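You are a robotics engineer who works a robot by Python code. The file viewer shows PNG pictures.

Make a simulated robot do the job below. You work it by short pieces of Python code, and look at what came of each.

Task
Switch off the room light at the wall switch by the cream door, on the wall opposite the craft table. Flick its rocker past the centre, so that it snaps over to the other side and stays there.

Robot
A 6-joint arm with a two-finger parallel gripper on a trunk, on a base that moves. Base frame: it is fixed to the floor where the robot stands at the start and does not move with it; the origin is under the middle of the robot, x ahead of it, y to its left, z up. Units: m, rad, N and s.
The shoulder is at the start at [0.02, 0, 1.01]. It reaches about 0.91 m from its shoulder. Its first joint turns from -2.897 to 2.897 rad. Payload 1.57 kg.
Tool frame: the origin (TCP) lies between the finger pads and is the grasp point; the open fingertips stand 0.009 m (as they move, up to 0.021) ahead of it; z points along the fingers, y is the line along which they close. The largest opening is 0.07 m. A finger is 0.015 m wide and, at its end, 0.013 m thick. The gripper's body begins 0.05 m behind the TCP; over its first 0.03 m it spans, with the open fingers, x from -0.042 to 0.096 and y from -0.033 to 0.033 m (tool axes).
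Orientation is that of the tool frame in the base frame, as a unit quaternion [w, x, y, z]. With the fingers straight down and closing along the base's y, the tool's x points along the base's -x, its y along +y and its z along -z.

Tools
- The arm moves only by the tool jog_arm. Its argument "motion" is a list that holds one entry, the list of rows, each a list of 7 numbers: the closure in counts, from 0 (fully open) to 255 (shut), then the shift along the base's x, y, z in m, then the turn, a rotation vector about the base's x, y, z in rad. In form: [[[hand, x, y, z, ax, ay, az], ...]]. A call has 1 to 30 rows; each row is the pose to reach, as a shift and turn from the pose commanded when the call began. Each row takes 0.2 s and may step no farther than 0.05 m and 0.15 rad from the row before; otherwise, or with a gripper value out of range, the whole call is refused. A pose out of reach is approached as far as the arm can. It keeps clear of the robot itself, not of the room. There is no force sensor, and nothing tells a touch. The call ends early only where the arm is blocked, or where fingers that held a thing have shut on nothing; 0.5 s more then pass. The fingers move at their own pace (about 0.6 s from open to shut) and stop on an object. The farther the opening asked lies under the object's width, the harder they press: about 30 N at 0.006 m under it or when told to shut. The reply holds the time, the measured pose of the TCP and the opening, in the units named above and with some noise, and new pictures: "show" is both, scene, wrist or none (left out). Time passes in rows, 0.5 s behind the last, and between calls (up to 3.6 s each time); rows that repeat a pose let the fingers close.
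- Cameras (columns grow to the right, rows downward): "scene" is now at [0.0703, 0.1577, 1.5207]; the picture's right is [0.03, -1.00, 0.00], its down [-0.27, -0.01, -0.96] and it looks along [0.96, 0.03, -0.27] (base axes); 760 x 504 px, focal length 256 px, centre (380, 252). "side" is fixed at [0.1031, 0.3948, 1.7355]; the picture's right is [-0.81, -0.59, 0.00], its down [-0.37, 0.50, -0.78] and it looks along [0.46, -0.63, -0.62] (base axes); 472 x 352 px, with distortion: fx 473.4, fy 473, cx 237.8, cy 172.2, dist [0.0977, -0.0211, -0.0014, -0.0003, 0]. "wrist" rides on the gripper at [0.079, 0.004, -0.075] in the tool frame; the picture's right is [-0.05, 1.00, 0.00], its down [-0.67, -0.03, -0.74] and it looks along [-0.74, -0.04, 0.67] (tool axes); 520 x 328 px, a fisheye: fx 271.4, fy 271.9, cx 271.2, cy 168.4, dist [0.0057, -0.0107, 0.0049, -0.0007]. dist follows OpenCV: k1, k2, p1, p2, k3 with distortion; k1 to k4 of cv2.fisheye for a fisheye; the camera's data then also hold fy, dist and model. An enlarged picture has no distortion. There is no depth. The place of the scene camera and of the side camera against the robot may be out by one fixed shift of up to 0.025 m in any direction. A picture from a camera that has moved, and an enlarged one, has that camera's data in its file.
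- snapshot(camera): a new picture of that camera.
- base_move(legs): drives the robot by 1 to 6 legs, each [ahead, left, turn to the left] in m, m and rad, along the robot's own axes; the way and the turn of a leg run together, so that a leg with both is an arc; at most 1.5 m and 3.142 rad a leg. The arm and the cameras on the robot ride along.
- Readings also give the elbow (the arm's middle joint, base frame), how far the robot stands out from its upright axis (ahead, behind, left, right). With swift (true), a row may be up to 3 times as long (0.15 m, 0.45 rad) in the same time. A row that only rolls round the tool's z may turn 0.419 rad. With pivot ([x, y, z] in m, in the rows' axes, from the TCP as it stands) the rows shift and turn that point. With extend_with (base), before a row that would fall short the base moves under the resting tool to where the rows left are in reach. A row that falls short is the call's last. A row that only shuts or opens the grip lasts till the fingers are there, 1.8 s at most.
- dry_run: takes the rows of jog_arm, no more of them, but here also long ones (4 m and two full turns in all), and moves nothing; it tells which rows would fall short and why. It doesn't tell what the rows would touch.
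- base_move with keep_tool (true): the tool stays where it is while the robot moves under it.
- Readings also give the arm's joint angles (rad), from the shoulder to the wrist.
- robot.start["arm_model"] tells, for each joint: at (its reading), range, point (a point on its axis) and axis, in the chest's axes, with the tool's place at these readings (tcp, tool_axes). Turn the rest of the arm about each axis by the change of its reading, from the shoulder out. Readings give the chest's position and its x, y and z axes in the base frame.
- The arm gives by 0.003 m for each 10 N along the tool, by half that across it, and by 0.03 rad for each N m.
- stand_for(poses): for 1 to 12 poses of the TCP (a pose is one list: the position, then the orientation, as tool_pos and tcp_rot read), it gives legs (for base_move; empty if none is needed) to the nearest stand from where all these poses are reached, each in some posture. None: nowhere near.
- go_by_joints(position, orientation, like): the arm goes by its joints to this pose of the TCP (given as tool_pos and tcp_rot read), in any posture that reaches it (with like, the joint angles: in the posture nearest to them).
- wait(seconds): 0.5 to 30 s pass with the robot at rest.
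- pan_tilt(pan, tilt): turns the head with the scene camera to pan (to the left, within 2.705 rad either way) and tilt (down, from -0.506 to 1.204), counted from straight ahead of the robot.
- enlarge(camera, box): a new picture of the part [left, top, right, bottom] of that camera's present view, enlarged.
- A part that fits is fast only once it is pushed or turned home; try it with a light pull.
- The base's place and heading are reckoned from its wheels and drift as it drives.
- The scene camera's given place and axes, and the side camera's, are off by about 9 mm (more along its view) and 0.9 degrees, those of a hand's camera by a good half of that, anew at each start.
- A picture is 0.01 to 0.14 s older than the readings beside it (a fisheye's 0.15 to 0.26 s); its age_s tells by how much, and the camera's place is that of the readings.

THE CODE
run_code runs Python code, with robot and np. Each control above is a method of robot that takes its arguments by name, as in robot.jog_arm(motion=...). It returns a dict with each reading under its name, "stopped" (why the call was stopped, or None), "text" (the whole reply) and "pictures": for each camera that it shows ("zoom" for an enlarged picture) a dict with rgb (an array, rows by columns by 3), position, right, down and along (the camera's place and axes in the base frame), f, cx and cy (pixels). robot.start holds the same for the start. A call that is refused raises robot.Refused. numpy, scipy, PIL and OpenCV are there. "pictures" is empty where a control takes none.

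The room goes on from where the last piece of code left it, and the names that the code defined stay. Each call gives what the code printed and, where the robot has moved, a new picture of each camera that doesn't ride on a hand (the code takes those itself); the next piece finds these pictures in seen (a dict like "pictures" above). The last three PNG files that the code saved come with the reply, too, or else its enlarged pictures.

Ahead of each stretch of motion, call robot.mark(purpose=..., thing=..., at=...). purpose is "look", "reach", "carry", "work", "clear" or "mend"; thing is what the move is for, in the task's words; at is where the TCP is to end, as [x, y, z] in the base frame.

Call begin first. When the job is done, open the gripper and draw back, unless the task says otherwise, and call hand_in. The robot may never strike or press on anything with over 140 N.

Request:
begin()

```text
The code runs in /workdir/runs/start0.
t: 0.0
tool_pos: [0.2533, -0.1911, 1.2748]
tcp_rot: [0.001, 0.0, 1.0, 0.0]
gripper_width: 0.0698
joint angles: [0.688, -0.232, 0.0, 1.641, 0.0, 1.731, -0.688]
elbow: [-0.015, 0.0316, 1.3719]
robot x, y, heading: [-0.0021, 0.0027, -0.001]
stands out: [0.369, 0.367, 0.319, 0.317]
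chest position: [-0.0005, 0.0003, 1.0092]
chest axes: [[1.0, 0.0, -0.0004], [0.0, 1.0, -0.0003], [0.0004, 0.0003, 1.0]]
head pan, tilt: [0.026, 0.274]
at 0 s; pictures: scene, side
```

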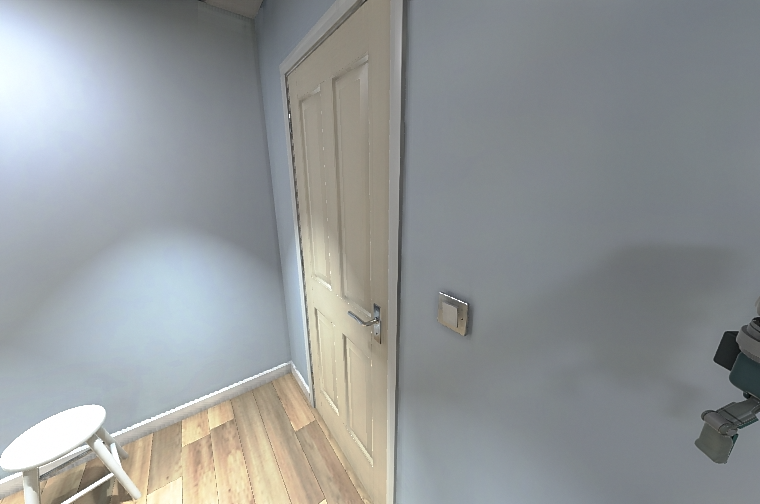

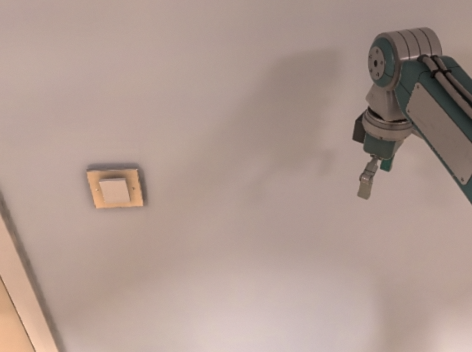

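```python
from PIL import Image
import cv2
s=robot.start
print({k:v for k,v in s.items() if k not in('pictures',)})
for k,p in s['pictures'].items(): print(k,{a:b for a,b in p.items() if a!='rgb'})
z1=robot.enlarge(camera='scene',box=[410,280,500,350])
z2=robot.enlarge(camera='side',box=[70,150,160,225])
for n,z in (('z1',z1),('z2',z2)):
    p=z['pictures']['zoom']; print(p['rgb'].shape,{a:b for a,b in p.items() if a!='rgb'})
    Image.fromarray(p['rgb']).save(n+'.png')
```

```text
{'stopped': None, 'text': 't: 0.0\ntool_pos: [0.2533, -0.1911, 1.2748]\ntcp_rot: [0.001, 0.0, 1.0, 0.0]\ngripper_width: 0.0698\njoint angles: [0.688, -0.232, 0.0, 1.641, 0.0, 1.731, -0.688]\nelbow: [-0.015, 0.0316, 1.3719]\nrobot x, y, heading: [-0.0021, 0.0027, -0.001]\nstands out: [0.369, 0.367, 0.319, 0.317]\nchest position: [-0.0005, 0.0003, 1.0092]\nchest axes: [[1.0, 0.0, -0.0004], [0.0, 1.0, -0.0003], [0.0004, 0.0003, 1.0]]\nhead pan, tilt: [0.026, 0.274]', 't': 0.0, 'tool_pos': [0.2533, -0.1911, 1.2748], 'tcp_rot': [0.001, 0.0, 1.0, 0.0], 'gripper_width': 0.0698, 'joint angles': [0.688, -0.232, 0.0, 1.641, 0.0, 1.731, -0.688], 'elbow': [-0.015, 0.0316, 1.3719], 'robot x, y, heading': [-0.0021, 0.0027, -0.001], 'stands out': [0.369, 0.367, 0.319, 0.317], 'chest position': [-0.0005, 0.0003, 1.0092], 'chest axes': [[1.0, 0.0, -0.0004], [0.0, 1.0, -0.0003], [0.0004, 0.0003, 1.0]], 'head pan, tilt': [0.026, 0.274], 'arm_model': {'at': [0.68783, -0.2323, 0.0, 1.64131, 0.00087, 1.73102, -0.68801], 'range': [[-2.86234, 2.86234], [-1.46608, 2.05949], [0.0, 0.0], [0.03491, 2.56563], [-2.86234, 2.86234], [-2.00713, 2.00713], [-3.00197, 3.00197]], 'point': [[0.0197, -0.0003, -0.1664], [0.0196, -0.0003, 0.0011], [0.0002, 0.0155, 0.1069], [-0.0164, 0.029, 0.3623], [0.0662, -0.0389, 0.4183], [0.2517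, -0.1914, 0.4575], [0.2519, -0.1914, 0.3875]], 'axis': [[0.0004, 0.0003, -1.0], [0.6348, 0.7726, 0.0005], [0.0, 0.0, 0.0], [0.6348, 0.7726, 0.0005], [0.7625, -0.6266, 0.1612], [0.6347, 0.7727, 0.0013], [0.0022, -0.0001, -1.0]], 'slides': [False, False, False, False, False, False, False], 'tcp': [0.2522, -0.1914, 0.2664], 'tool_axes': [[-1.0, -0.0003, -0.0022], [-0.0003, 1.0, -0.0001], [0.0022, -0.0001, -1.0]]}}
scene {'position': array([0.0703, 0.1577, 1.5207]), 'right': array([ 2.630e-02, -9.997e-01,  3.000e-04]), 'down': array([-0.2715, -0.0074, -0.9624]), 'along': array([ 0.9621,  0.0252, -0.2716]), 'f': 255.8, 'cx': 380.0, 'cy': 252.0, 'age_s': 0.048}
wrist {'position': array([ 0.1723, -0.1859,  1.3468]), 'right': array([ 5.390e-02,  9.985e-01, -5.000e-04]), 'down': array([ 0.6649, -0.0355,  0.7461]), 'along': array([ 0.745 , -0.0405, -0.6658]), 'f': 271.4, 'cx': 271.2, 'cy': 168.4, 'fy': 271.9, 'dist': array([ 0.0057, -0.0107,  0.0049, -0.0007]), 'model': 'fisheye', 'age_s': 0.218}
side {'position': array([0.1031, 0.3948, 1.7355]), 'right': array([-0.8072, -0.5903,  0.    ]), 'down': array([-0.3663,  0.5009, -0.7842]), 'along': array([ 0.4629, -0.633 , -0.6206]), 'f': 473.4, 'cx': 237.8, 'cy': 172.2, 'fy': 473.0, 'dist': array([ 0.0977, -0.0211, -0.0014, -0.0003,  0.    ]), 'model': 'radial', 'age_s': 0.025}
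(504, 760, 3) {'position': array([0.0703, 0.1577, 1.5207]), 'right': array([ 2.630e-02, -9.997e-01,  3.000e-04]), 'down': array([-0.2715, -0.0074, -0.9624]), 'along': array([ 0.9621,  0.0252, -0.2716]), 'f': 1841.9, 'cx': -160.0, 'cy': -201.6, 'age_s': 0.048}
(351, 472, 3) {'position': array([0.1031, 0.3948, 1.7355]), 'right': array([-0.8072, -0.5903,  0.    ]), 'down': array([-0.3663,  0.5009, -0.7842]), 'along': array([ 0.4629, -0.633 , -0.6206]), 'f': 2218.6, 'cx': 806.2, 'cy': 103.7, 'age_s': 0.025}
at 0 s; pictures: z1.png, z2.png
```

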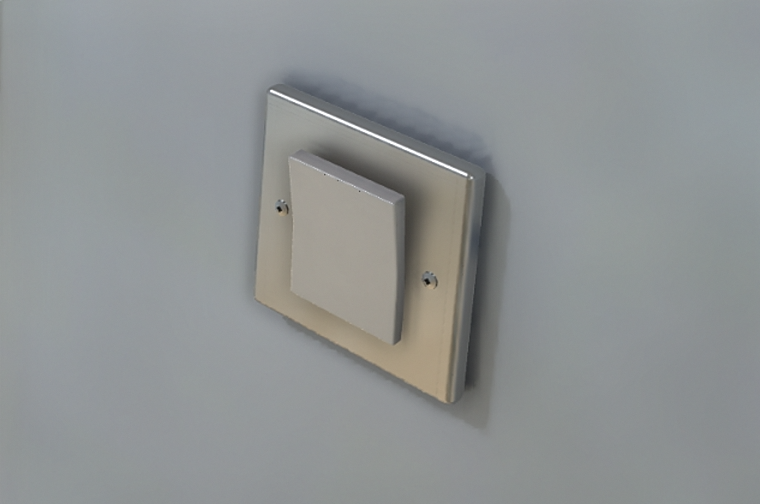

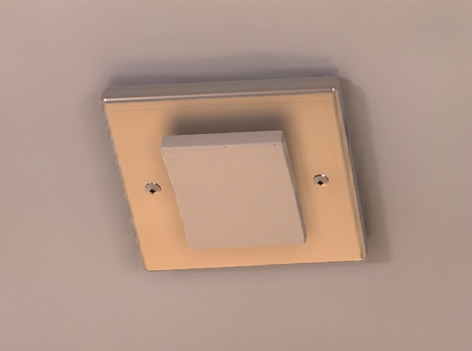

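```python
def ray(p,u,v):
    d=p['along']+p['right']*(u-p['cx'])/p['f']+p['down']*(v-p['cy'])/p.get('fy',p['f'])
    return p['position'],d/np.linalg.norm(d)
def tri(*rs):
    A=np.zeros((3,3));b=np.zeros(3)
    for o,d in rs:
        M=np.eye(3)-np.outer(d,d);A+=M;b+=M@o
    x=np.linalg.solve(A,b)
    return x,[np.linalg.norm(np.cross(x-o,d)) for o,d in rs]
P1=z1['pictures']['zoom'];P2=z2['pictures']['zoom']
pts={'screwL':((281,208),(153,188)),'screwR':((429,280),(320,181)),
'rTL':((289,157),(161,149)),'rTR':((395,203),(283,142)),'rBL':((291,290),(190,249)),'rBR':((393,345),(306,242)),
'pTL':((268,92),(103,101)),'pTR':((472,180),(338,91)),'pBL':((254,300),(145,271)),'pBR':((449,404),(364,260))}
X={}
for k,(a,b) in pts.items():
    X[k],e=tri(ray(P1,*a),ray(P2,*b)); print(k,X[k].round(4),np.round(e,4))
z3=robot.enlarge(camera='scene',box=[430,290,478,338])
z4=robot.enlarge(camera='side',box=[84,165,148,213])
for n,z in (('z3',z3),('z4',z4)):
    p=z['pictures']['zoom']; print(p['rgb'].shape,{a:b for a,b in p.items() if a!='rgb'})
    Image.fromarray(p['rgb']).resize((p['rgb'].shape[1]*2,p['rgb'].shape[0]*2),Image.LANCZOS).save(n+'.png')
Image.fromarray(robot.snapshot(camera='wrist')['pictures']['wrist']['rgb']).save('w.png')
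```

```text
screwL [0.6914 0.0141 1.1837] [0.0062 0.0062]
screwR [ 0.6428 -0.0271  1.183 ] [0.006 0.006]
rTL [0.6766 0.0163 1.2119] [0.0063 0.0063]
rTR [ 0.6414 -0.0125  1.213 ] [0.0061 0.0061]
rBL [0.6817 0.0106 1.155 ] [0.0064 0.0064]
rBR [ 0.6479 -0.0187  1.1543] [0.0056 0.0056]
pTL [0.7003 0.0201 1.2263] [0.0064 0.0064]
pTR [ 0.6324 -0.0347  1.227 ] [0.0058 0.0058]
pBL [0.7031 0.0191 1.1379] [0.0063 0.0063]
pBR [ 0.6361 -0.0362  1.1385] [0.0059 0.0059]
(504, 760, 3) {'position': array([0.0703, 0.1577, 1.5207]), 'right': array([ 2.630e-02, -9.997e-01,  3.000e-04]), 'down': array([-0.2715, -0.0074, -0.9624]), 'along': array([ 0.9621,  0.0252, -0.2716]), 'f': 2686.1, 'cx': -397.0, 'cy': -399.0, 'age_s': 0.048}
(351, 472, 3) {'position': array([0.1031, 0.3948, 1.7355]), 'right': array([-0.8072, -0.5903,  0.    ]), 'down': array([-0.3663,  0.5009, -0.7842]), 'along': array([ 0.4629, -0.633 , -0.6206]), 'f': 3467.5, 'cx': 1121.0, 'cy': 52.4, 'age_s': 0.025}
at 0 s; pictures: z3.png, z4.png, w.png
```

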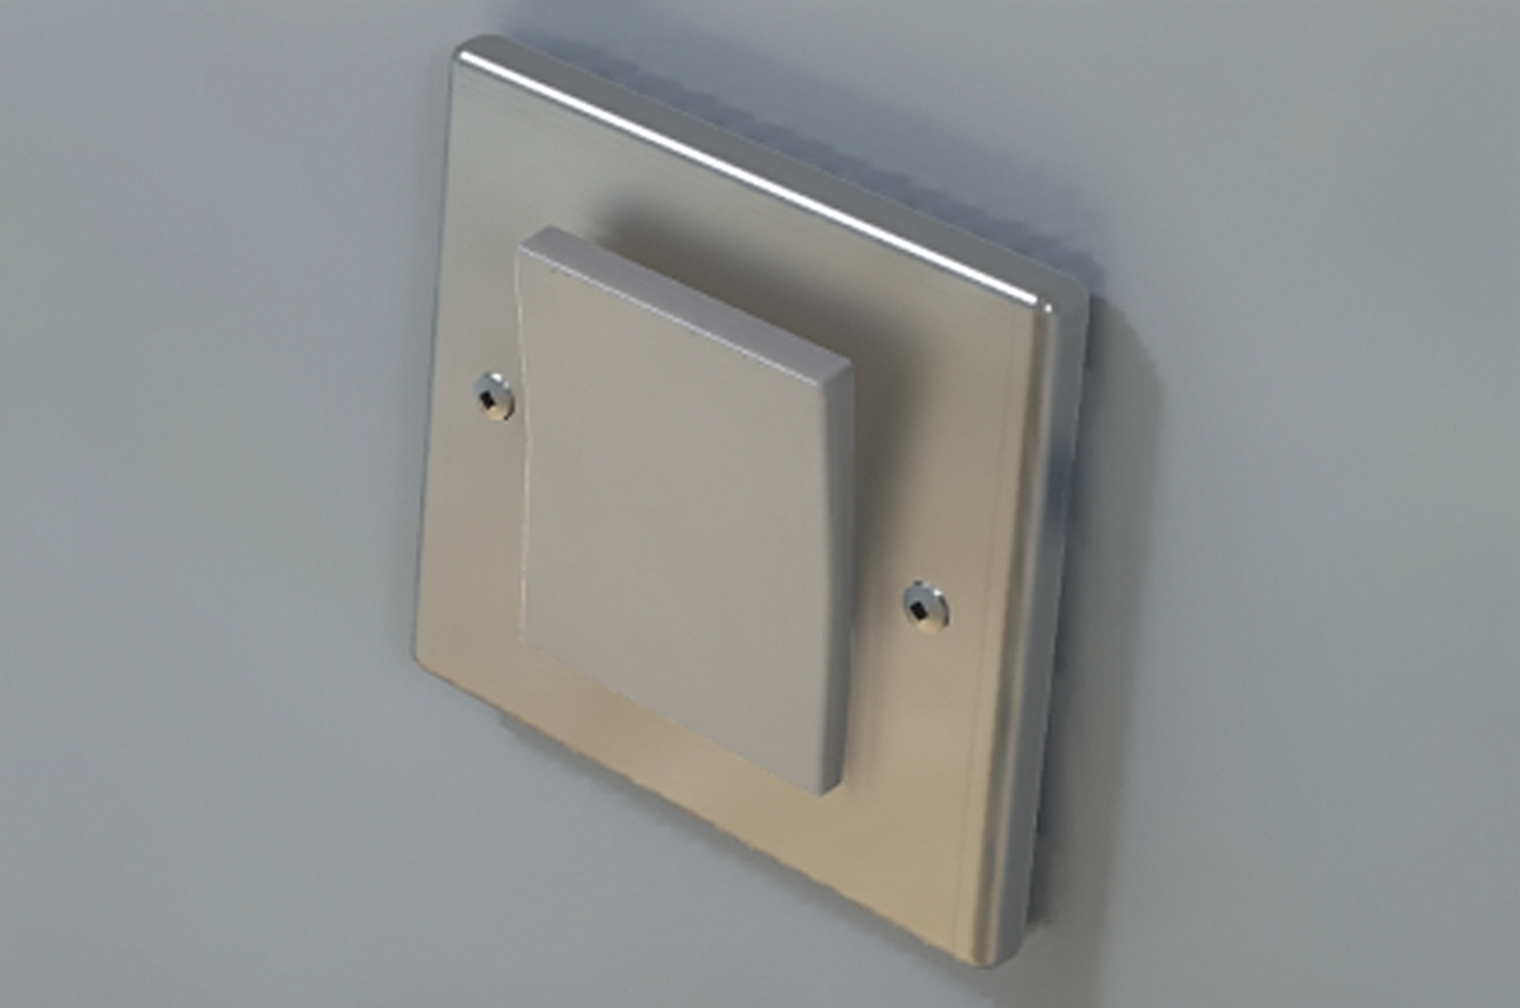

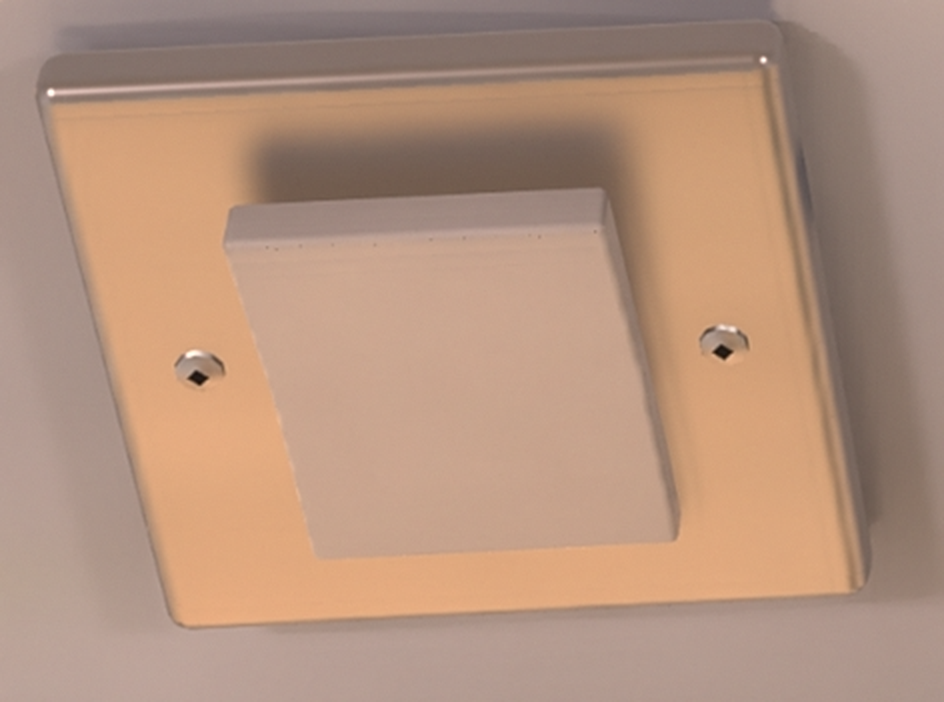

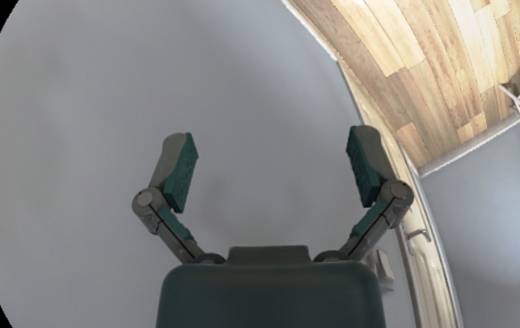

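```python
from scipy.spatial.transform import Rotation as Rot, Slerp
zw0=robot.enlarge(camera='wrist',box=[350,235,420,305]); PW0=zw0['pictures']['zoom']
print({a:b for a,b in PW0.items() if a!='rgb'})
def save(p,n,k=2): Image.fromarray(p['rgb']).resize((p['rgb'].shape[1]*k,p['rgb'].shape[0]*k),Image.LANCZOS).save(n+'.png')
save(PW0,'zw0')
def proj(p,x):
    d=np.array(x)-p['position']; z=d@p['along']
    return np.array([p['cx']+p['f']*(d@p['right'])/z,p['cy']+p.get('fy',p['f'])*(d@p['down'])/z])
for k in X: print(k,(proj(PW0,X[k])*2).round(0))
t=(X['pTL']-X['pTR'])+(X['pBL']-X['pBR'])+(X['screwL']-X['screwR']); t[2]=0; t/=np.linalg.norm(t)
n=np.array([t[1],-t[0],0]); print(t,n)
# wall direction from door top edge / floor line in scene picture
S=s['pictures']['scene']
for a,b in (((287,76),(366,0)),((314,407),(370,503))):
    m=np.cross(ray(S,*a)[1],ray(S,*b)[1]); d=np.cross(m,[0,0,1]); print(d/np.linalg.norm(d))
def q2R(q): return Rot.from_quat([q[1],q[2],q[3],q[0]])
def R2q(R): q=R.as_quat(); return [q[3],q[0],q[1],q[2]]
R0=q2R(s['tcp_rot']); p0=np.array(s['tool_pos'])
xa=np.array([0,0,-1.]); R1=Rot.from_matrix(np.column_stack([xa,np.cross(n,xa),n]))
top=(X['rTL']+X['rTR'])/2; tgt=top+[0,0,-0.010]
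pre=tgt-n*0.08
rv=(R1*R0.inv()).as_rotvec(); print(pre,rv,np.linalg.norm(rv))
N=16
rows=[[255,*((pre-p0)*u),*(rv*u)] for u in np.linspace(1/N,1,N)]
rows+= [[255,*(tgt-p0),*rv]]
print(robot.dry_run(motion=[rows])['text'])
```

```text
{'position': array([ 0.1723, -0.1859,  1.3468]), 'right': array([ 5.390e-02,  9.985e-01, -5.000e-04]), 'down': array([ 0.6649, -0.0355,  0.7461]), 'along': array([ 0.745 , -0.0405, -0.6658]), 'f': 1396.3, 'cx': -426.0, 'cy': -353.1, 'age_s': 0.218}
screwL [454. 534.]
screwR [282. 434.]
rTL [547. 683.]
rTR [433. 626.]
rBL [400. 349.]
rBR [279. 272.]
pTL [554. 818.]
pTR [327. 710.]
pBL [387. 301.]
pBR [168. 156.]
[0.77122394 0.63656393 0.        ] [ 0.63656393 -0.77122394  0.        ]
[-0.78172889 -0.62361842  0.        ]
[ 0.78513581  0.61932364 -0.        ]
[0.60806511 0.0635877  1.20246797] [-0.68676646 -1.45734223 -0.68814137] 1.7518656038606473
every row is in reach
at 0 s; pictures: scene, side, zw0.png
```

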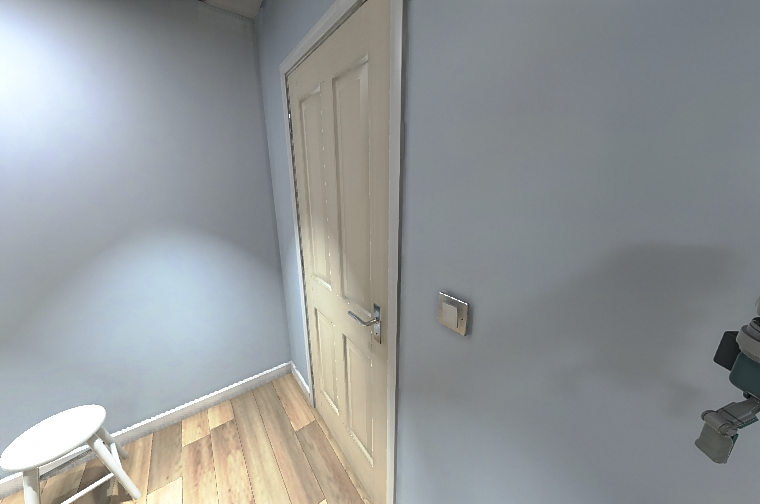

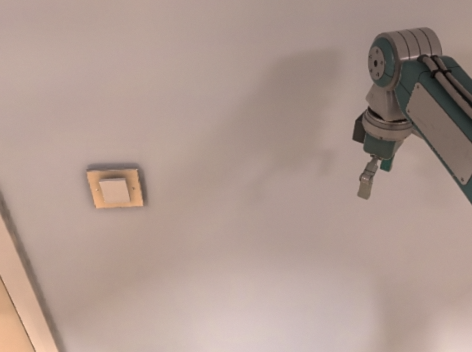

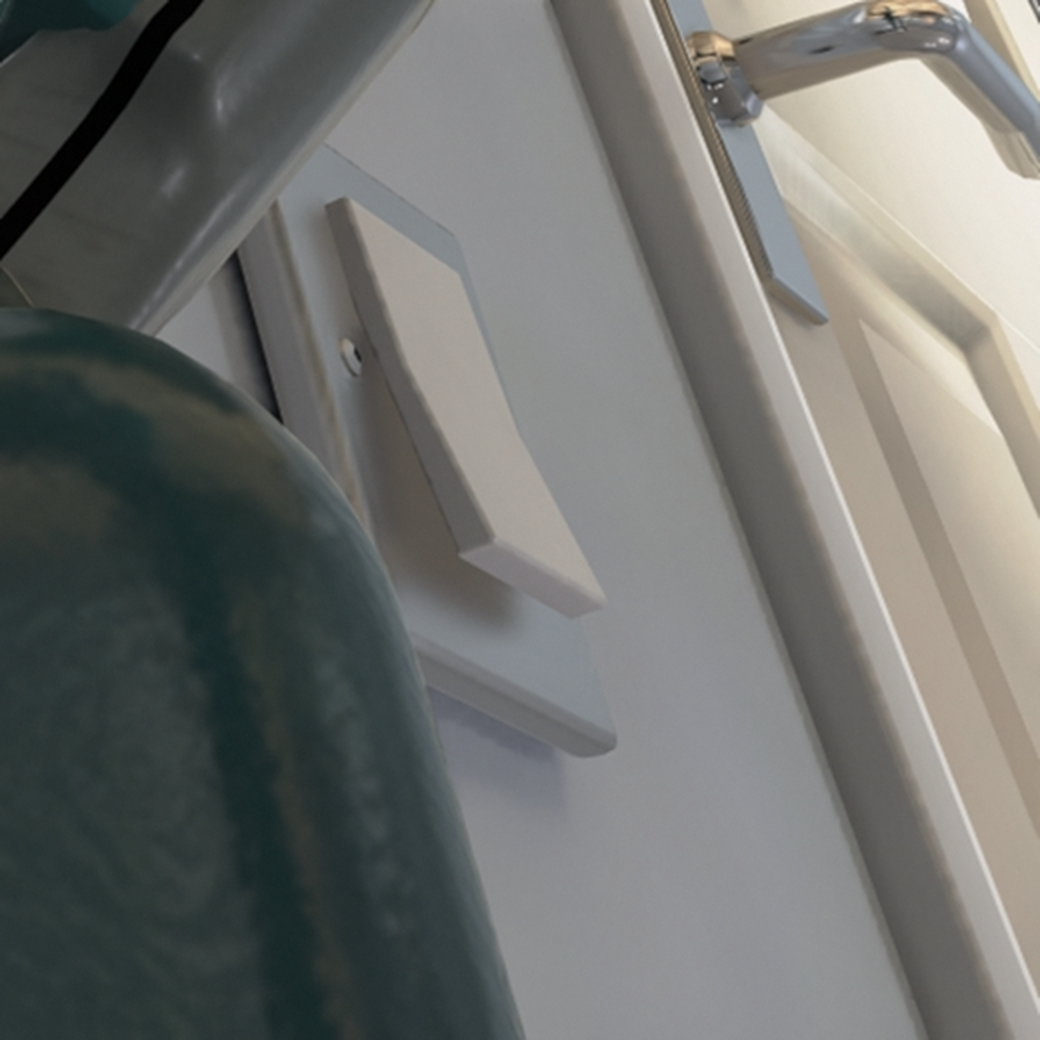

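```python
w={'screwR':(354,356),'rTL':(606,604),'rTR':(493,540),'rBL':(459,272),'rBR':(347,197),'pTL':(618,743),'pBL':(455,235)}
X3={}
for k in w:
    a,b=pts[k]
    X3[k],e=tri(ray(P1,*a),ray(P2,*b),ray(PW0,w[k][0]/2,w[k][1]/2),ray(PW0,w[k][0]/2,w[k][1]/2)); print(k,X3[k].round(4),np.round(e,4), (X3[k]@n).round(4),(X3[k]@t).round(4))
t=np.array([0.779,0.627,0]);t/=np.linalg.norm(t); n=np.array([t[1],-t[0],0])
R1=Rot.from_matrix(np.column_stack([xa,np.cross(n,xa),n]))
top=(X3['rTL']+X3['rTR'])/2; tgt=top+[0,0,-0.010]; pre=tgt-n*0.065
rv=(R1*R0.inv()).as_rotvec(); print(tgt,pre)
am=s['arm_model']; C=np.array(s['chest position'])
def fk(q):
    R=np.eye(3);T=np.zeros(3);P=[]
    for i in range(7):
        a=np.array(am['axis'][i]);p=np.array(am['point'][i]);P.append(R@p+T+C)
        if np.linalg.norm(a)<.5: continue
        Ri=Rot.from_rotvec(a/np.linalg.norm(a)*(q[i]-am['at'][i])).as_matrix()
        T=R@(p-Ri@p)+T;R=R@Ri
    return R@np.array(am['tcp'])+T+C,R@np.array(am['tool_axes']).T,np.array(P)
from scipy.optimize import least_squares
def ik(p,R,q0):
    def f(q):
        a,b,_=fk(q);return np.r_[a-p,0.3*Rot.from_matrix(b@R.as_matrix().T).as_rotvec(),q[2]]
    return least_squares(f,q0).x
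N=18
us=[(1-np.cos(np.pi*i/N))/2*0.85+0.15*i/N for i in range(1,N+1)]
q=np.array(am['at']);rows=[]
for u in us:
    d=(pre-p0)*u-n*0.05*(u*u*(1-u))*6.75
    rows.append([int(min(255,255*u*1.5)),*d,*(rv*u)])
    q=ik(p0+d,Rot.from_rotvec(rv*u)*R0,q);P=fk(q)[2]
    print(round(u,2),q.round(2),'tcp n',round((p0+d)@n,3),'arm n',(P@n).max().round(3))
r_=np.diff(np.array([[0]*7]+rows),axis=0);print(np.linalg.norm(r_[:,1:4],axis=1).max(),np.linalg.norm(r_[:,4:],axis=1).max())
print(robot.dry_run(motion=[rows])['text'])
```

```text
screwR [ 0.6324 -0.0204  1.1821] [0.0132 0.0049 0.0078 0.0078] 0.4183 0.4747
rTL [0.668  0.0216 1.2095] [0.0134 0.0042 0.0076 0.0076] 0.4085 0.5289
rTR [ 0.6333 -0.007   1.2102] [0.0133 0.0044 0.0077 0.0077] 0.4086 0.484
rBL [0.6717 0.0163 1.1533] [0.0139 0.0048 0.0081 0.0081] 0.415 0.5284
rBR [ 0.6372 -0.0123  1.1537] [0.0129 0.0051 0.0078 0.0078] 0.4151 0.4836
pTL [0.6908 0.026  1.2243] [0.0135 0.0043 0.0075 0.0075] 0.4197 0.5493
pBL [0.6907 0.0256 1.1383] [0.0136 0.005  0.0079 0.0079] 0.4199 0.549
[0.65065784 0.00731242 1.19983071] [0.60990222 0.05794818 1.19983071]
0.01 [ 0.67 -0.24  0.    1.65  0.01  1.7  -0.66] tcp n 0.308 arm n 0.305
0.04 [ 0.63 -0.25  0.    1.67  0.01  1.65 -0.6 ] tcp n 0.308 arm n 0.301
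0.08 [ 0.58 -0.28 -0.    1.7   0.01  1.58 -0.52] tcp n 0.308 arm n 0.293
0.13 [ 0.51 -0.31 -0.    1.75  0.    1.49 -0.41] tcp n 0.306 arm n 0.283
0.19 [ 0.41 -0.34 -0.    1.8  -0.03  1.37 -0.27] tcp n 0.303 arm n 0.269
0.26 [ 0.28 -0.37  0.    1.85 -0.11  1.24 -0.08] tcp n 0.298 arm n 0.252
0.34 [ 0.13 -0.38  0.    1.91 -0.25  1.12  0.16] tcp n 0.292 arm n 0.233
0.42 [-0.03 -0.37 -0.    1.96 -0.44  1.02  0.46] tcp n 0.286 arm n 0.214
0.5 [-0.17 -0.33  0.    1.99 -0.68  0.97  0.78] tcp n 0.28 arm n 0.196
0.58 [-0.29 -0.26  0.    2.01 -0.92  0.97  1.1 ] tcp n 0.277 arm n 0.182
0.66 [-0.37 -0.16  0.    1.99 -1.12  1.01  1.38] tcp n 0.277 arm n 0.174
0.74 [-0.42 -0.06  0.    1.96 -1.29  1.07  1.59] tcp n 0.281 arm n 0.171
0.81 [-0.44  0.05 -0.    1.91 -1.42  1.14  1.76] tcp n 0.289 arm n 0.174
0.87 [-0.44  0.16 -0.    1.85 -1.52  1.2   1.88] tcp n 0.3 arm n 0.181
0.92 [-0.44  0.25  0.    1.78 -1.59  1.25  1.96] tcp n 0.312 arm n 0.191
0.96 [-0.43  0.32  0.    1.71 -1.64  1.3   2.01] tcp n 0.323 arm n 0.202
0.99 [-0.42  0.38  0.    1.66 -1.67  1.32  2.04] tcp n 0.332 arm n 0.211
1.0 [-0.41  0.41  0.    1.63 -1.69  1.34  2.06] tcp n 0.337 arm n 0.216
0.03657872779054165 0.14428726825675667
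every row is in reach
at 0 s; pictures: scene, side
```

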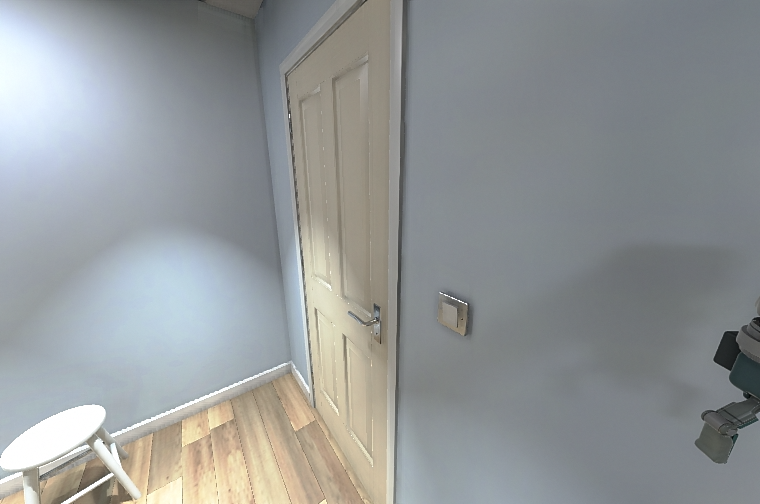

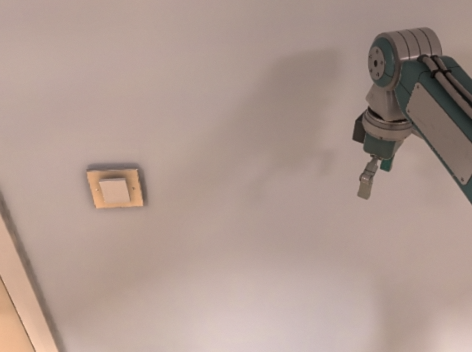

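```python
robot.mark(purpose='reach',thing='rocker of the wall switch',at=pre.tolist())
r=robot.jog_arm(motion=[[[float(x) for x in row] for row in rows]],show='wrist');print(r['text'])
W1=r['pictures']['wrist'];print({a:b for a,b in W1.items() if a!='rgb'});save(W1,'w1',3)
```

```text
t: 4.8
tool_pos: [0.6094, 0.0579, 1.1998]
tcp_rot: [0.637, 0.305, 0.639, -0.305]
gripper_width: 0.0
joint angles: [-0.414, 0.394, 0.0, 1.642, -1.688, 1.332, 2.049]
elbow: [0.1793, 0.0696, 1.3271]
joints allow a turn about the tool's z of: [0.873, -5.061]
robot x, y, heading: [-0.0021, 0.0027, -0.001]
stands out: [0.631, 0.366, 0.319, 0.317]
chest position: [0.0006, 0.0012, 1.0084]
chest axes: [[1.0, 0.0, -0.0013], [0.0, 1.0, -0.0014], [0.0013, 0.0014, 1.0]]
head pan, tilt: [0.026, 0.274]
{'position': array([0.5631, 0.1203, 1.1208]), 'right': array([0.7779, 0.6265, 0.0494]), 'down': array([-0.4911,  0.5569,  0.6699]), 'along': array([ 0.3921, -0.5453,  0.7409]), 'f': 271.4, 'cx': 271.2, 'cy': 168.4, 'fy': 271.9, 'dist': array([ 0.0057, -0.0107,  0.0049, -0.0007]), 'model': 'fisheye', 'age_s': 0.234}
at 5 s; pictures: scene, side, w1.png
```

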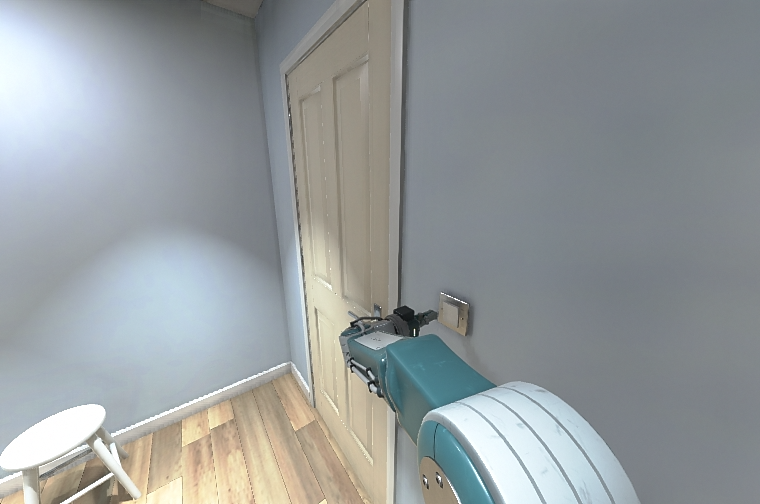

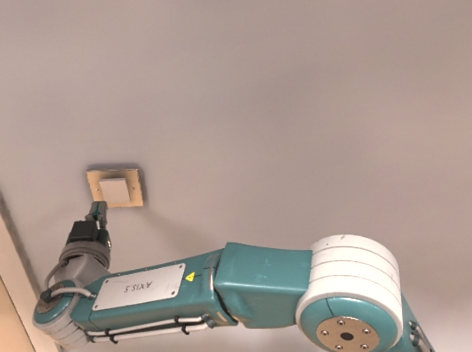

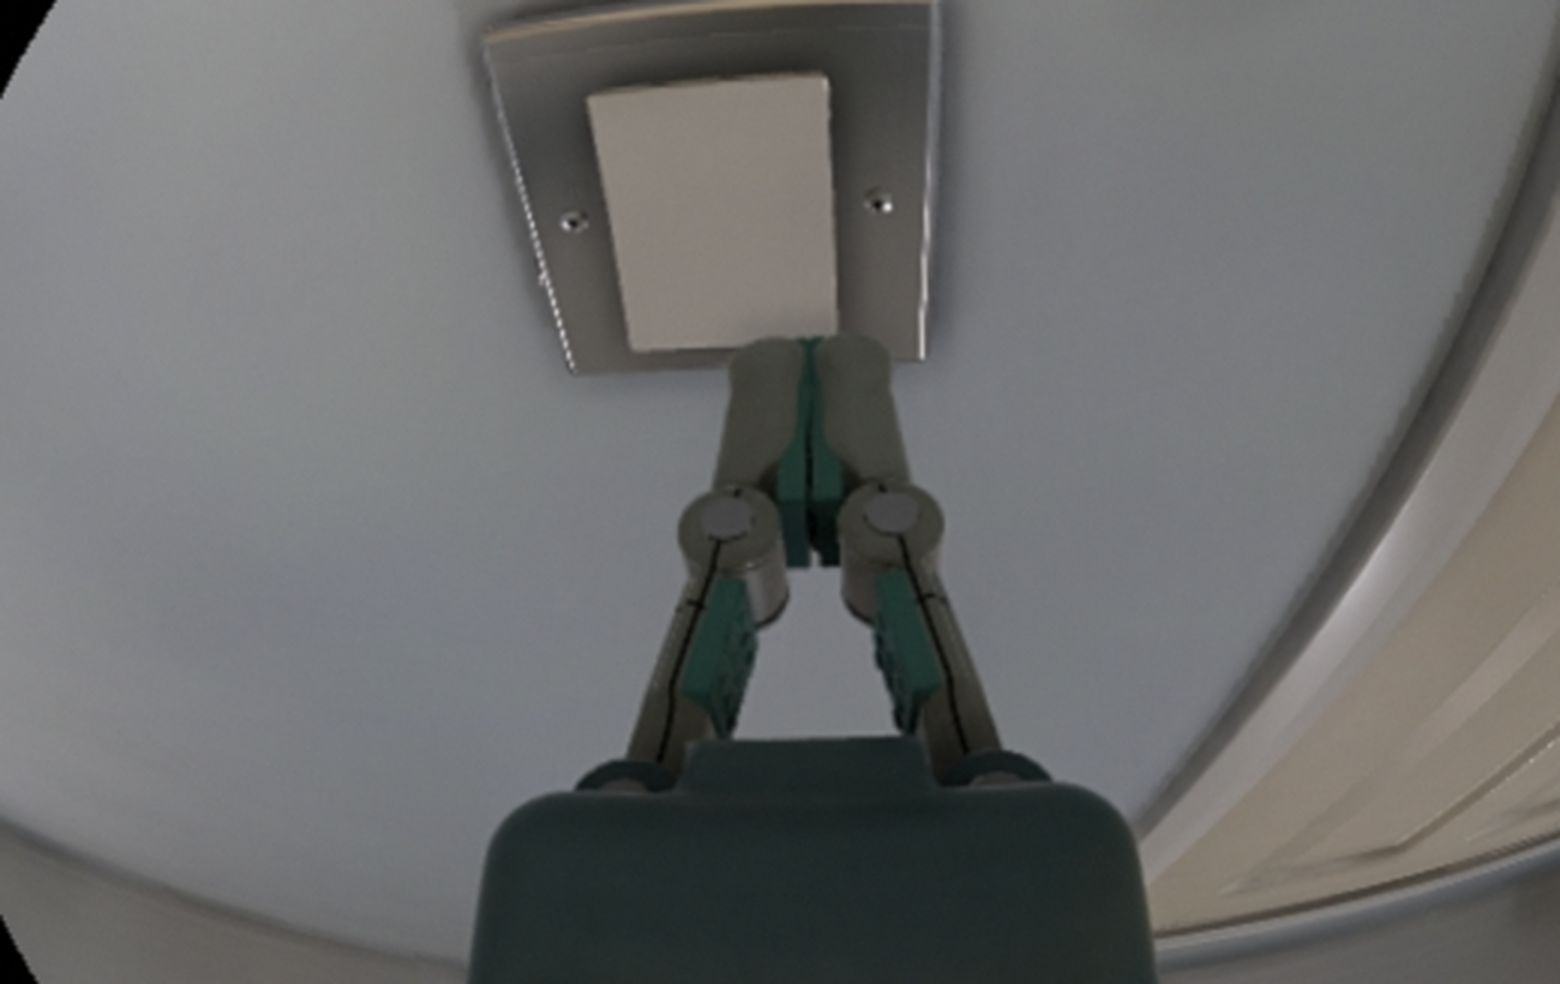

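```python
A=robot.enlarge(camera='scene',box=[405,285,485,340])['pictures']['zoom']
B=robot.enlarge(camera='side',box=[70,160,160,230])['pictures']['zoom']
Wz=robot.enlarge(camera='wrist',box=[150,0,330,190])['pictures']['zoom']
for p,nm,k in ((A,'A',2),(B,'B',3),(Wz,'W',2)):
    save(p,nm,k);print(p['rgb'].shape,{a:b for a,b in p.items() if a!='rgb'})
```

```text
(504, 760, 3) {'position': array([0.0717, 0.1592, 1.5205]), 'right': array([ 0.0263, -0.9997,  0.0013]), 'down': array([-0.2723, -0.0084, -0.9622]), 'along': array([ 0.9618,  0.025 , -0.2725]), 'f': 2344.2, 'cx': -215.6, 'cy': -302.4, 'age_s': 0.032}
(351, 472, 3) {'position': array([0.1031, 0.3948, 1.7355]), 'right': array([-0.8072, -0.5903,  0.    ]), 'down': array([-0.3663,  0.5009, -0.7842]), 'along': array([ 0.4629, -0.633 , -0.6206]), 'f': 2379.1, 'cx': 847.3, 'cy': 60.9, 'age_s': 0.042}
(520, 520, 3) {'position': array([0.5631, 0.1203, 1.1208]), 'right': array([0.7779, 0.6265, 0.0494]), 'down': array([-0.4911,  0.5569,  0.6699]), 'along': array([ 0.3921, -0.5453,  0.7409]), 'f': 603.9, 'cx': 352.1, 'cy': 468.3, 'age_s': 0.234}
at 5 s; pictures: A.png, B.png, W.png
```

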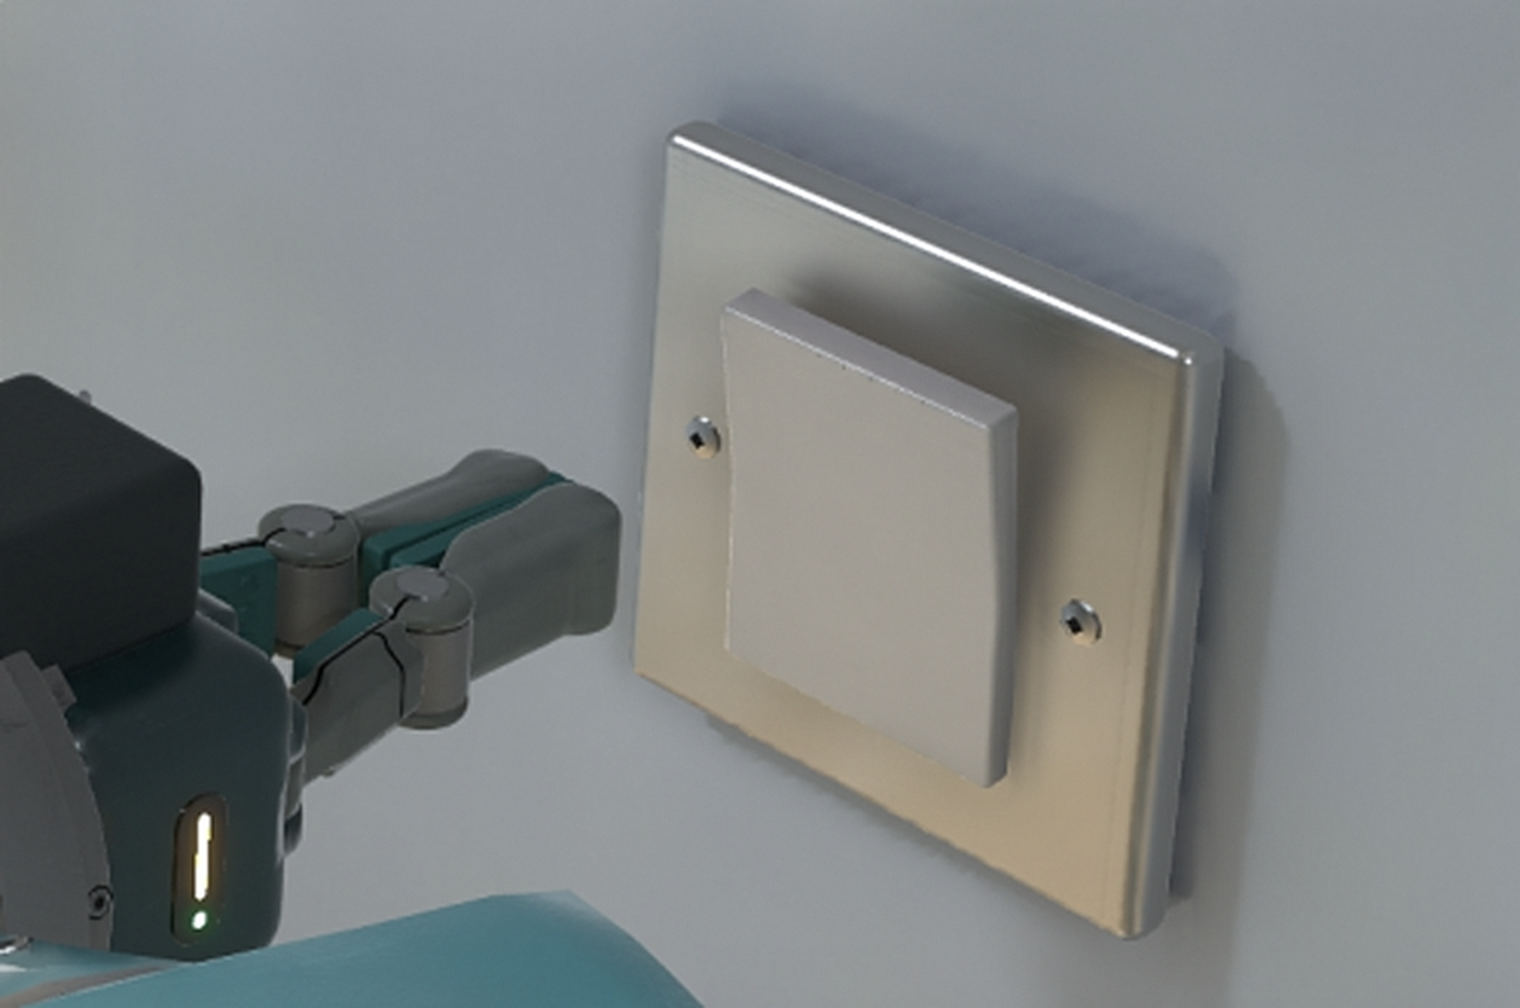

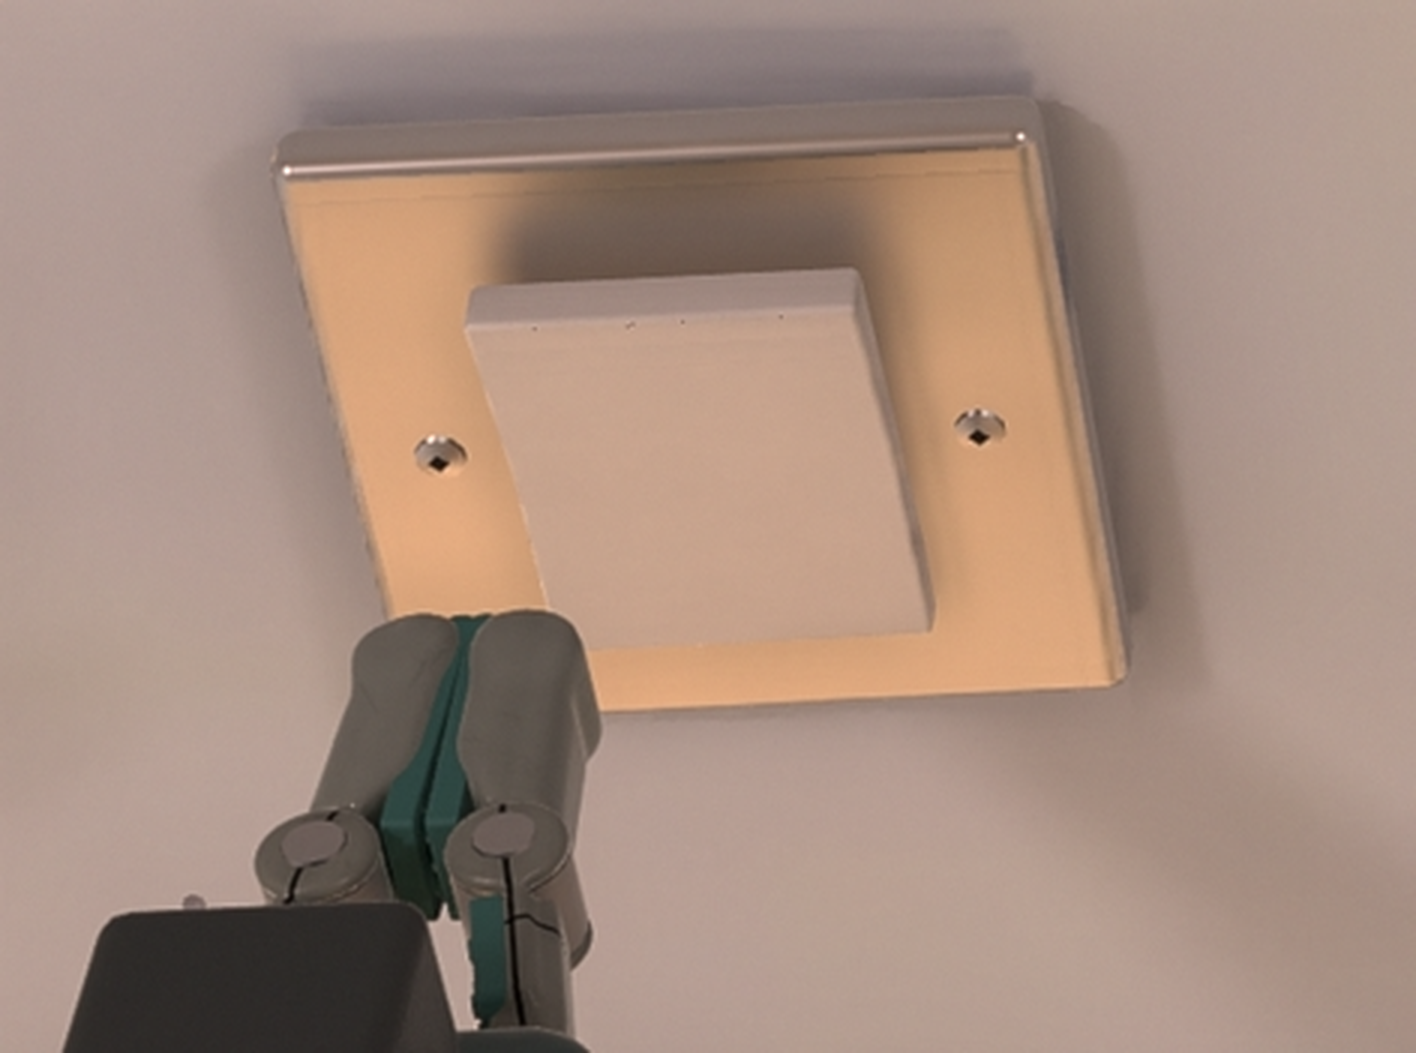

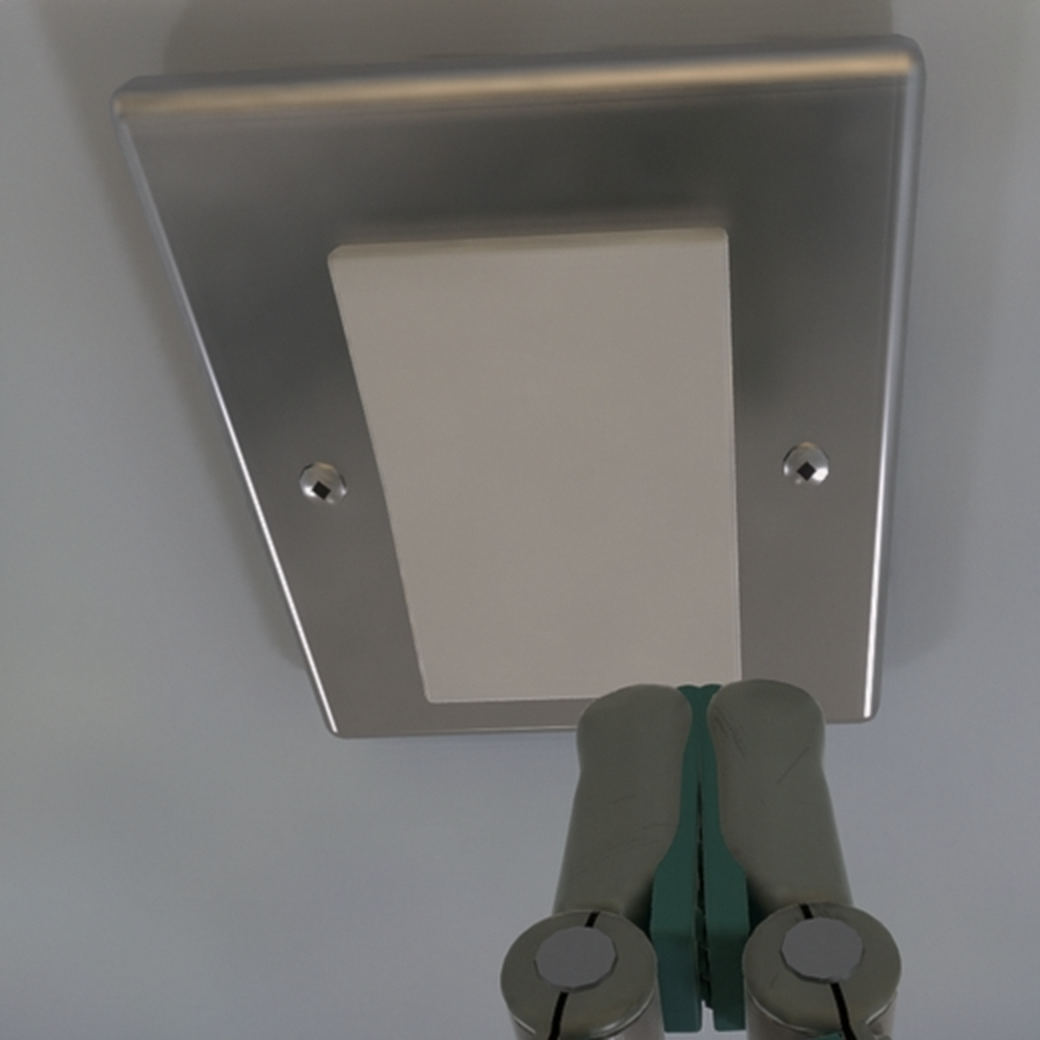

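```python
pc=np.array(r['tool_pos']);Rc=q2R(r['tcp_rot']).as_matrix()
obs={'A':(A,2,{'sL':(698,440),'sR':(1075,624),'TL':(723,312),'TR':(993,428),'BL':(727,650),'BR':(989,787),'tipT':(561,476),'kLT':(308,519),'kRT':(421,582)}),
'B':(B,3,{'sL':(439,461),'sR':(979,434),'TL':(465,328),'TR':(857,309),'BR':(932,632),'tipT':(473,617),'kLT':(315,843),'kRT':(503,834)}),
'W':(Wz,2,{'sL':(807,469),'sR':(321,488),'TR':(427,702),'BL':(727,238),'BR':(328,259),'tipB':(700,686),'kLB':(822,950),'kRB':(576,957)}),
'W0':(PW0,2,{'sR':(358,356),'TL':(606,604),'TR':(493,540),'BL':(459,272),'BR':(347,197)})}
def model(x):
    c=x[:3];yaw,sw,rw,ht,hb,dt,db,L,kh,ky,kz=x[3:14]
    tt=np.array([np.cos(yaw),np.sin(yaw),0]);nn=np.array([tt[1],-tt[0],0]);Z=np.array([0,0,1.])
    T=lambda *v:pc+Rc@np.array(v)
    return {'sL':c+tt*sw,'sR':c-tt*sw,'TL':c+tt*rw+Z*ht-nn*dt,'TR':c-tt*rw+Z*ht-nn*dt,'BL':c+tt*rw-Z*hb-nn*db,'BR':c-tt*rw-Z*hb-nn*db,
    'tipT':T(-.007,0,L),'tipB':T(.007,0,L),'kLT':T(-kh,ky,kz),'kRT':T(-kh,-ky,kz),'kLB':T(kh,ky,kz),'kRB':T(kh,-ky,kz)}
def res(x):
    M=model(x);out=[]
    for i,(k,(p,sc,o)) in enumerate(obs.items()):
        e=x[14+6*i:20+6*i].copy()
        sig=[(.015,.012),(.015,.012),(.004,.007),(.002,.003)][i]
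        out+=list(e[:3]/sig[0])+list(e[3:]/sig[1])
        if k=='W0': e+=x[26:32]
        Rm=np.array([p['right'],p['down'],p['along']])
        for nm,uv in o.items():
            d=Rot.from_rotvec(e[3:]).apply(Rm@(M[nm]-p['position'])-e[:3])
            out+=list((np.array([p['cx']+p['f']*d[0]/d[2],p['cy']+p['f']*d[1]/d[2]])*sc-uv)/2.5)
    out.append((x[10]-.02)/.003)
    return np.array(out)
x0=np.r_[.655,0,1.18,.678,.031,.022,.028,.028,.01,.004,.02,.009,.011,-.01,np.zeros(24)]
sol=least_squares(res,x0,x_scale=0.01);x=sol.x;print(sol.cost,x[:14].round(4));print(x[14:].reshape(4,6).round(4))
M=model(x)
for k,v in M.items(): print(k,v.round(4),(Rc.T@(v-pc)).round(4))
cov=np.linalg.inv(sol.jac.T@sol.jac)
g=lambda x:(lambda M:Rc.T@((M['TL']+M['TR'])/2-(M['tipT']+M['tipB'])/2))(model(x))
J=np.array([(g(x+np.eye(len(x))[i]*1e-6)-g(x))/1e-6 for i in range(len(x))]).T
print(g(x),np.sqrt(np.diag(J@cov@J.T)))
```

```text
10.493824402245995 [ 0.6351 -0.0019  1.1925  0.6908  0.0308  0.0217  0.0267  0.0276  0.0088
  0.0024  0.0186  0.0092  0.0098 -0.0189]
[[ 0.0055  0.0137 -0.0047 -0.0036  0.01    0.0007]
 [ 0.0075  0.0038  0.0069 -0.     -0.0113 -0.0109]
 [ 0.0006  0.0013 -0.0049  0.0071 -0.0015 -0.0009]
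 [ 0.0002  0.0014 -0.0004  0.0026 -0.0007 -0.0008]]
sL [0.6588 0.0178 1.1925] [0.0071 0.0133 0.0623]
sR [ 0.6113 -0.0215  1.1925] [ 0.0072 -0.0484  0.063 ]
TL [0.6461 0.0188 1.2193] [-0.0196  0.004   0.0535]
TR [ 0.6127 -0.0089  1.2193] [-0.0195 -0.0394  0.054 ]
BL [0.6502 0.0138 1.1649] [0.0347 0.0041 0.06  ]
BR [ 0.6168 -0.0138  1.1649] [ 0.0348 -0.0392  0.0605]
tipT [0.6211 0.0434 1.2068] [-0.007  -0.      0.0186]
tipB [0.6211 0.0434 1.1928] [ 0.007  -0.      0.0186]
kLT [0.6052 0.0787 1.209 ] [-0.0092  0.0098 -0.0189]
kRT [0.5899 0.0664 1.209 ] [-0.0092 -0.0098 -0.0189]
kLB [0.6051 0.0788 1.1907] [ 0.0092  0.0098 -0.0189]
kRB [0.5899 0.0665 1.1907] [ 0.0092 -0.0098 -0.0189]
[-0.01956984 -0.0176966   0.03510173] [0.00034678 0.000287   0.00050293]
at 5 s; pictures: none, as the robot has not moved
```

```python
lat=Rc@np.array([-0.011,-0.0177,0]); fw=Rc[:,2]
prof=[(0.2,0.004),(0.55,0.012),(0.85,0.021),(1,0.029),(1,0.035),(1,0.0395),(1,0.043)]
rows=[[255,*map(float,lat*a+fw*b),0,0,0] for a,b in prof]
robot.mark(purpose='work',thing='rocker of the wall switch',at=(pc+lat+fw*0.043).tolist())
r2=robot.jog_arm(motion=[rows]);print(r2['text'])
A2=robot.enlarge(camera='scene',box=[405,285,485,340])['pictures']['zoom']
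B2=robot.enlarge(camera='side',box=[70,160,160,230])['pictures']['zoom']
W2=robot.enlarge(camera='wrist',box=[170,0,370,190])['pictures']['zoom']
for p,nm,k in ((A2,'A2',2),(B2,'B2',2),(W2,'W2',2)): save(p,nm,k)
```

```text
t: 6.4
tool_pos: [0.6196, 0.0163, 1.2109]
tcp_rot: [0.636, 0.305, 0.639, -0.305]
gripper_width: 0.0
joint angles: [-0.328, 0.37, 0.0, 1.644, -1.721, 1.251, 2.035]
elbow: [0.1775, 0.0514, 1.338]
joints allow a turn about the tool's z of: [0.873, -5.061]
robot x, y, heading: [-0.0023, 0.0029, -0.001]
stands out: [0.642, 0.366, 0.319, 0.317]
chest position: [0.0004, 0.0021, 1.01]
chest axes: [[1.0, 0.0003, -0.0008], [-0.0003, 1.0, -0.0019], [0.0008, 0.0019, 1.0]]
head pan, tilt: [0.026, 0.274]
at 6 s; pictures: scene, side, A2.png, B2.png, W2.png
```

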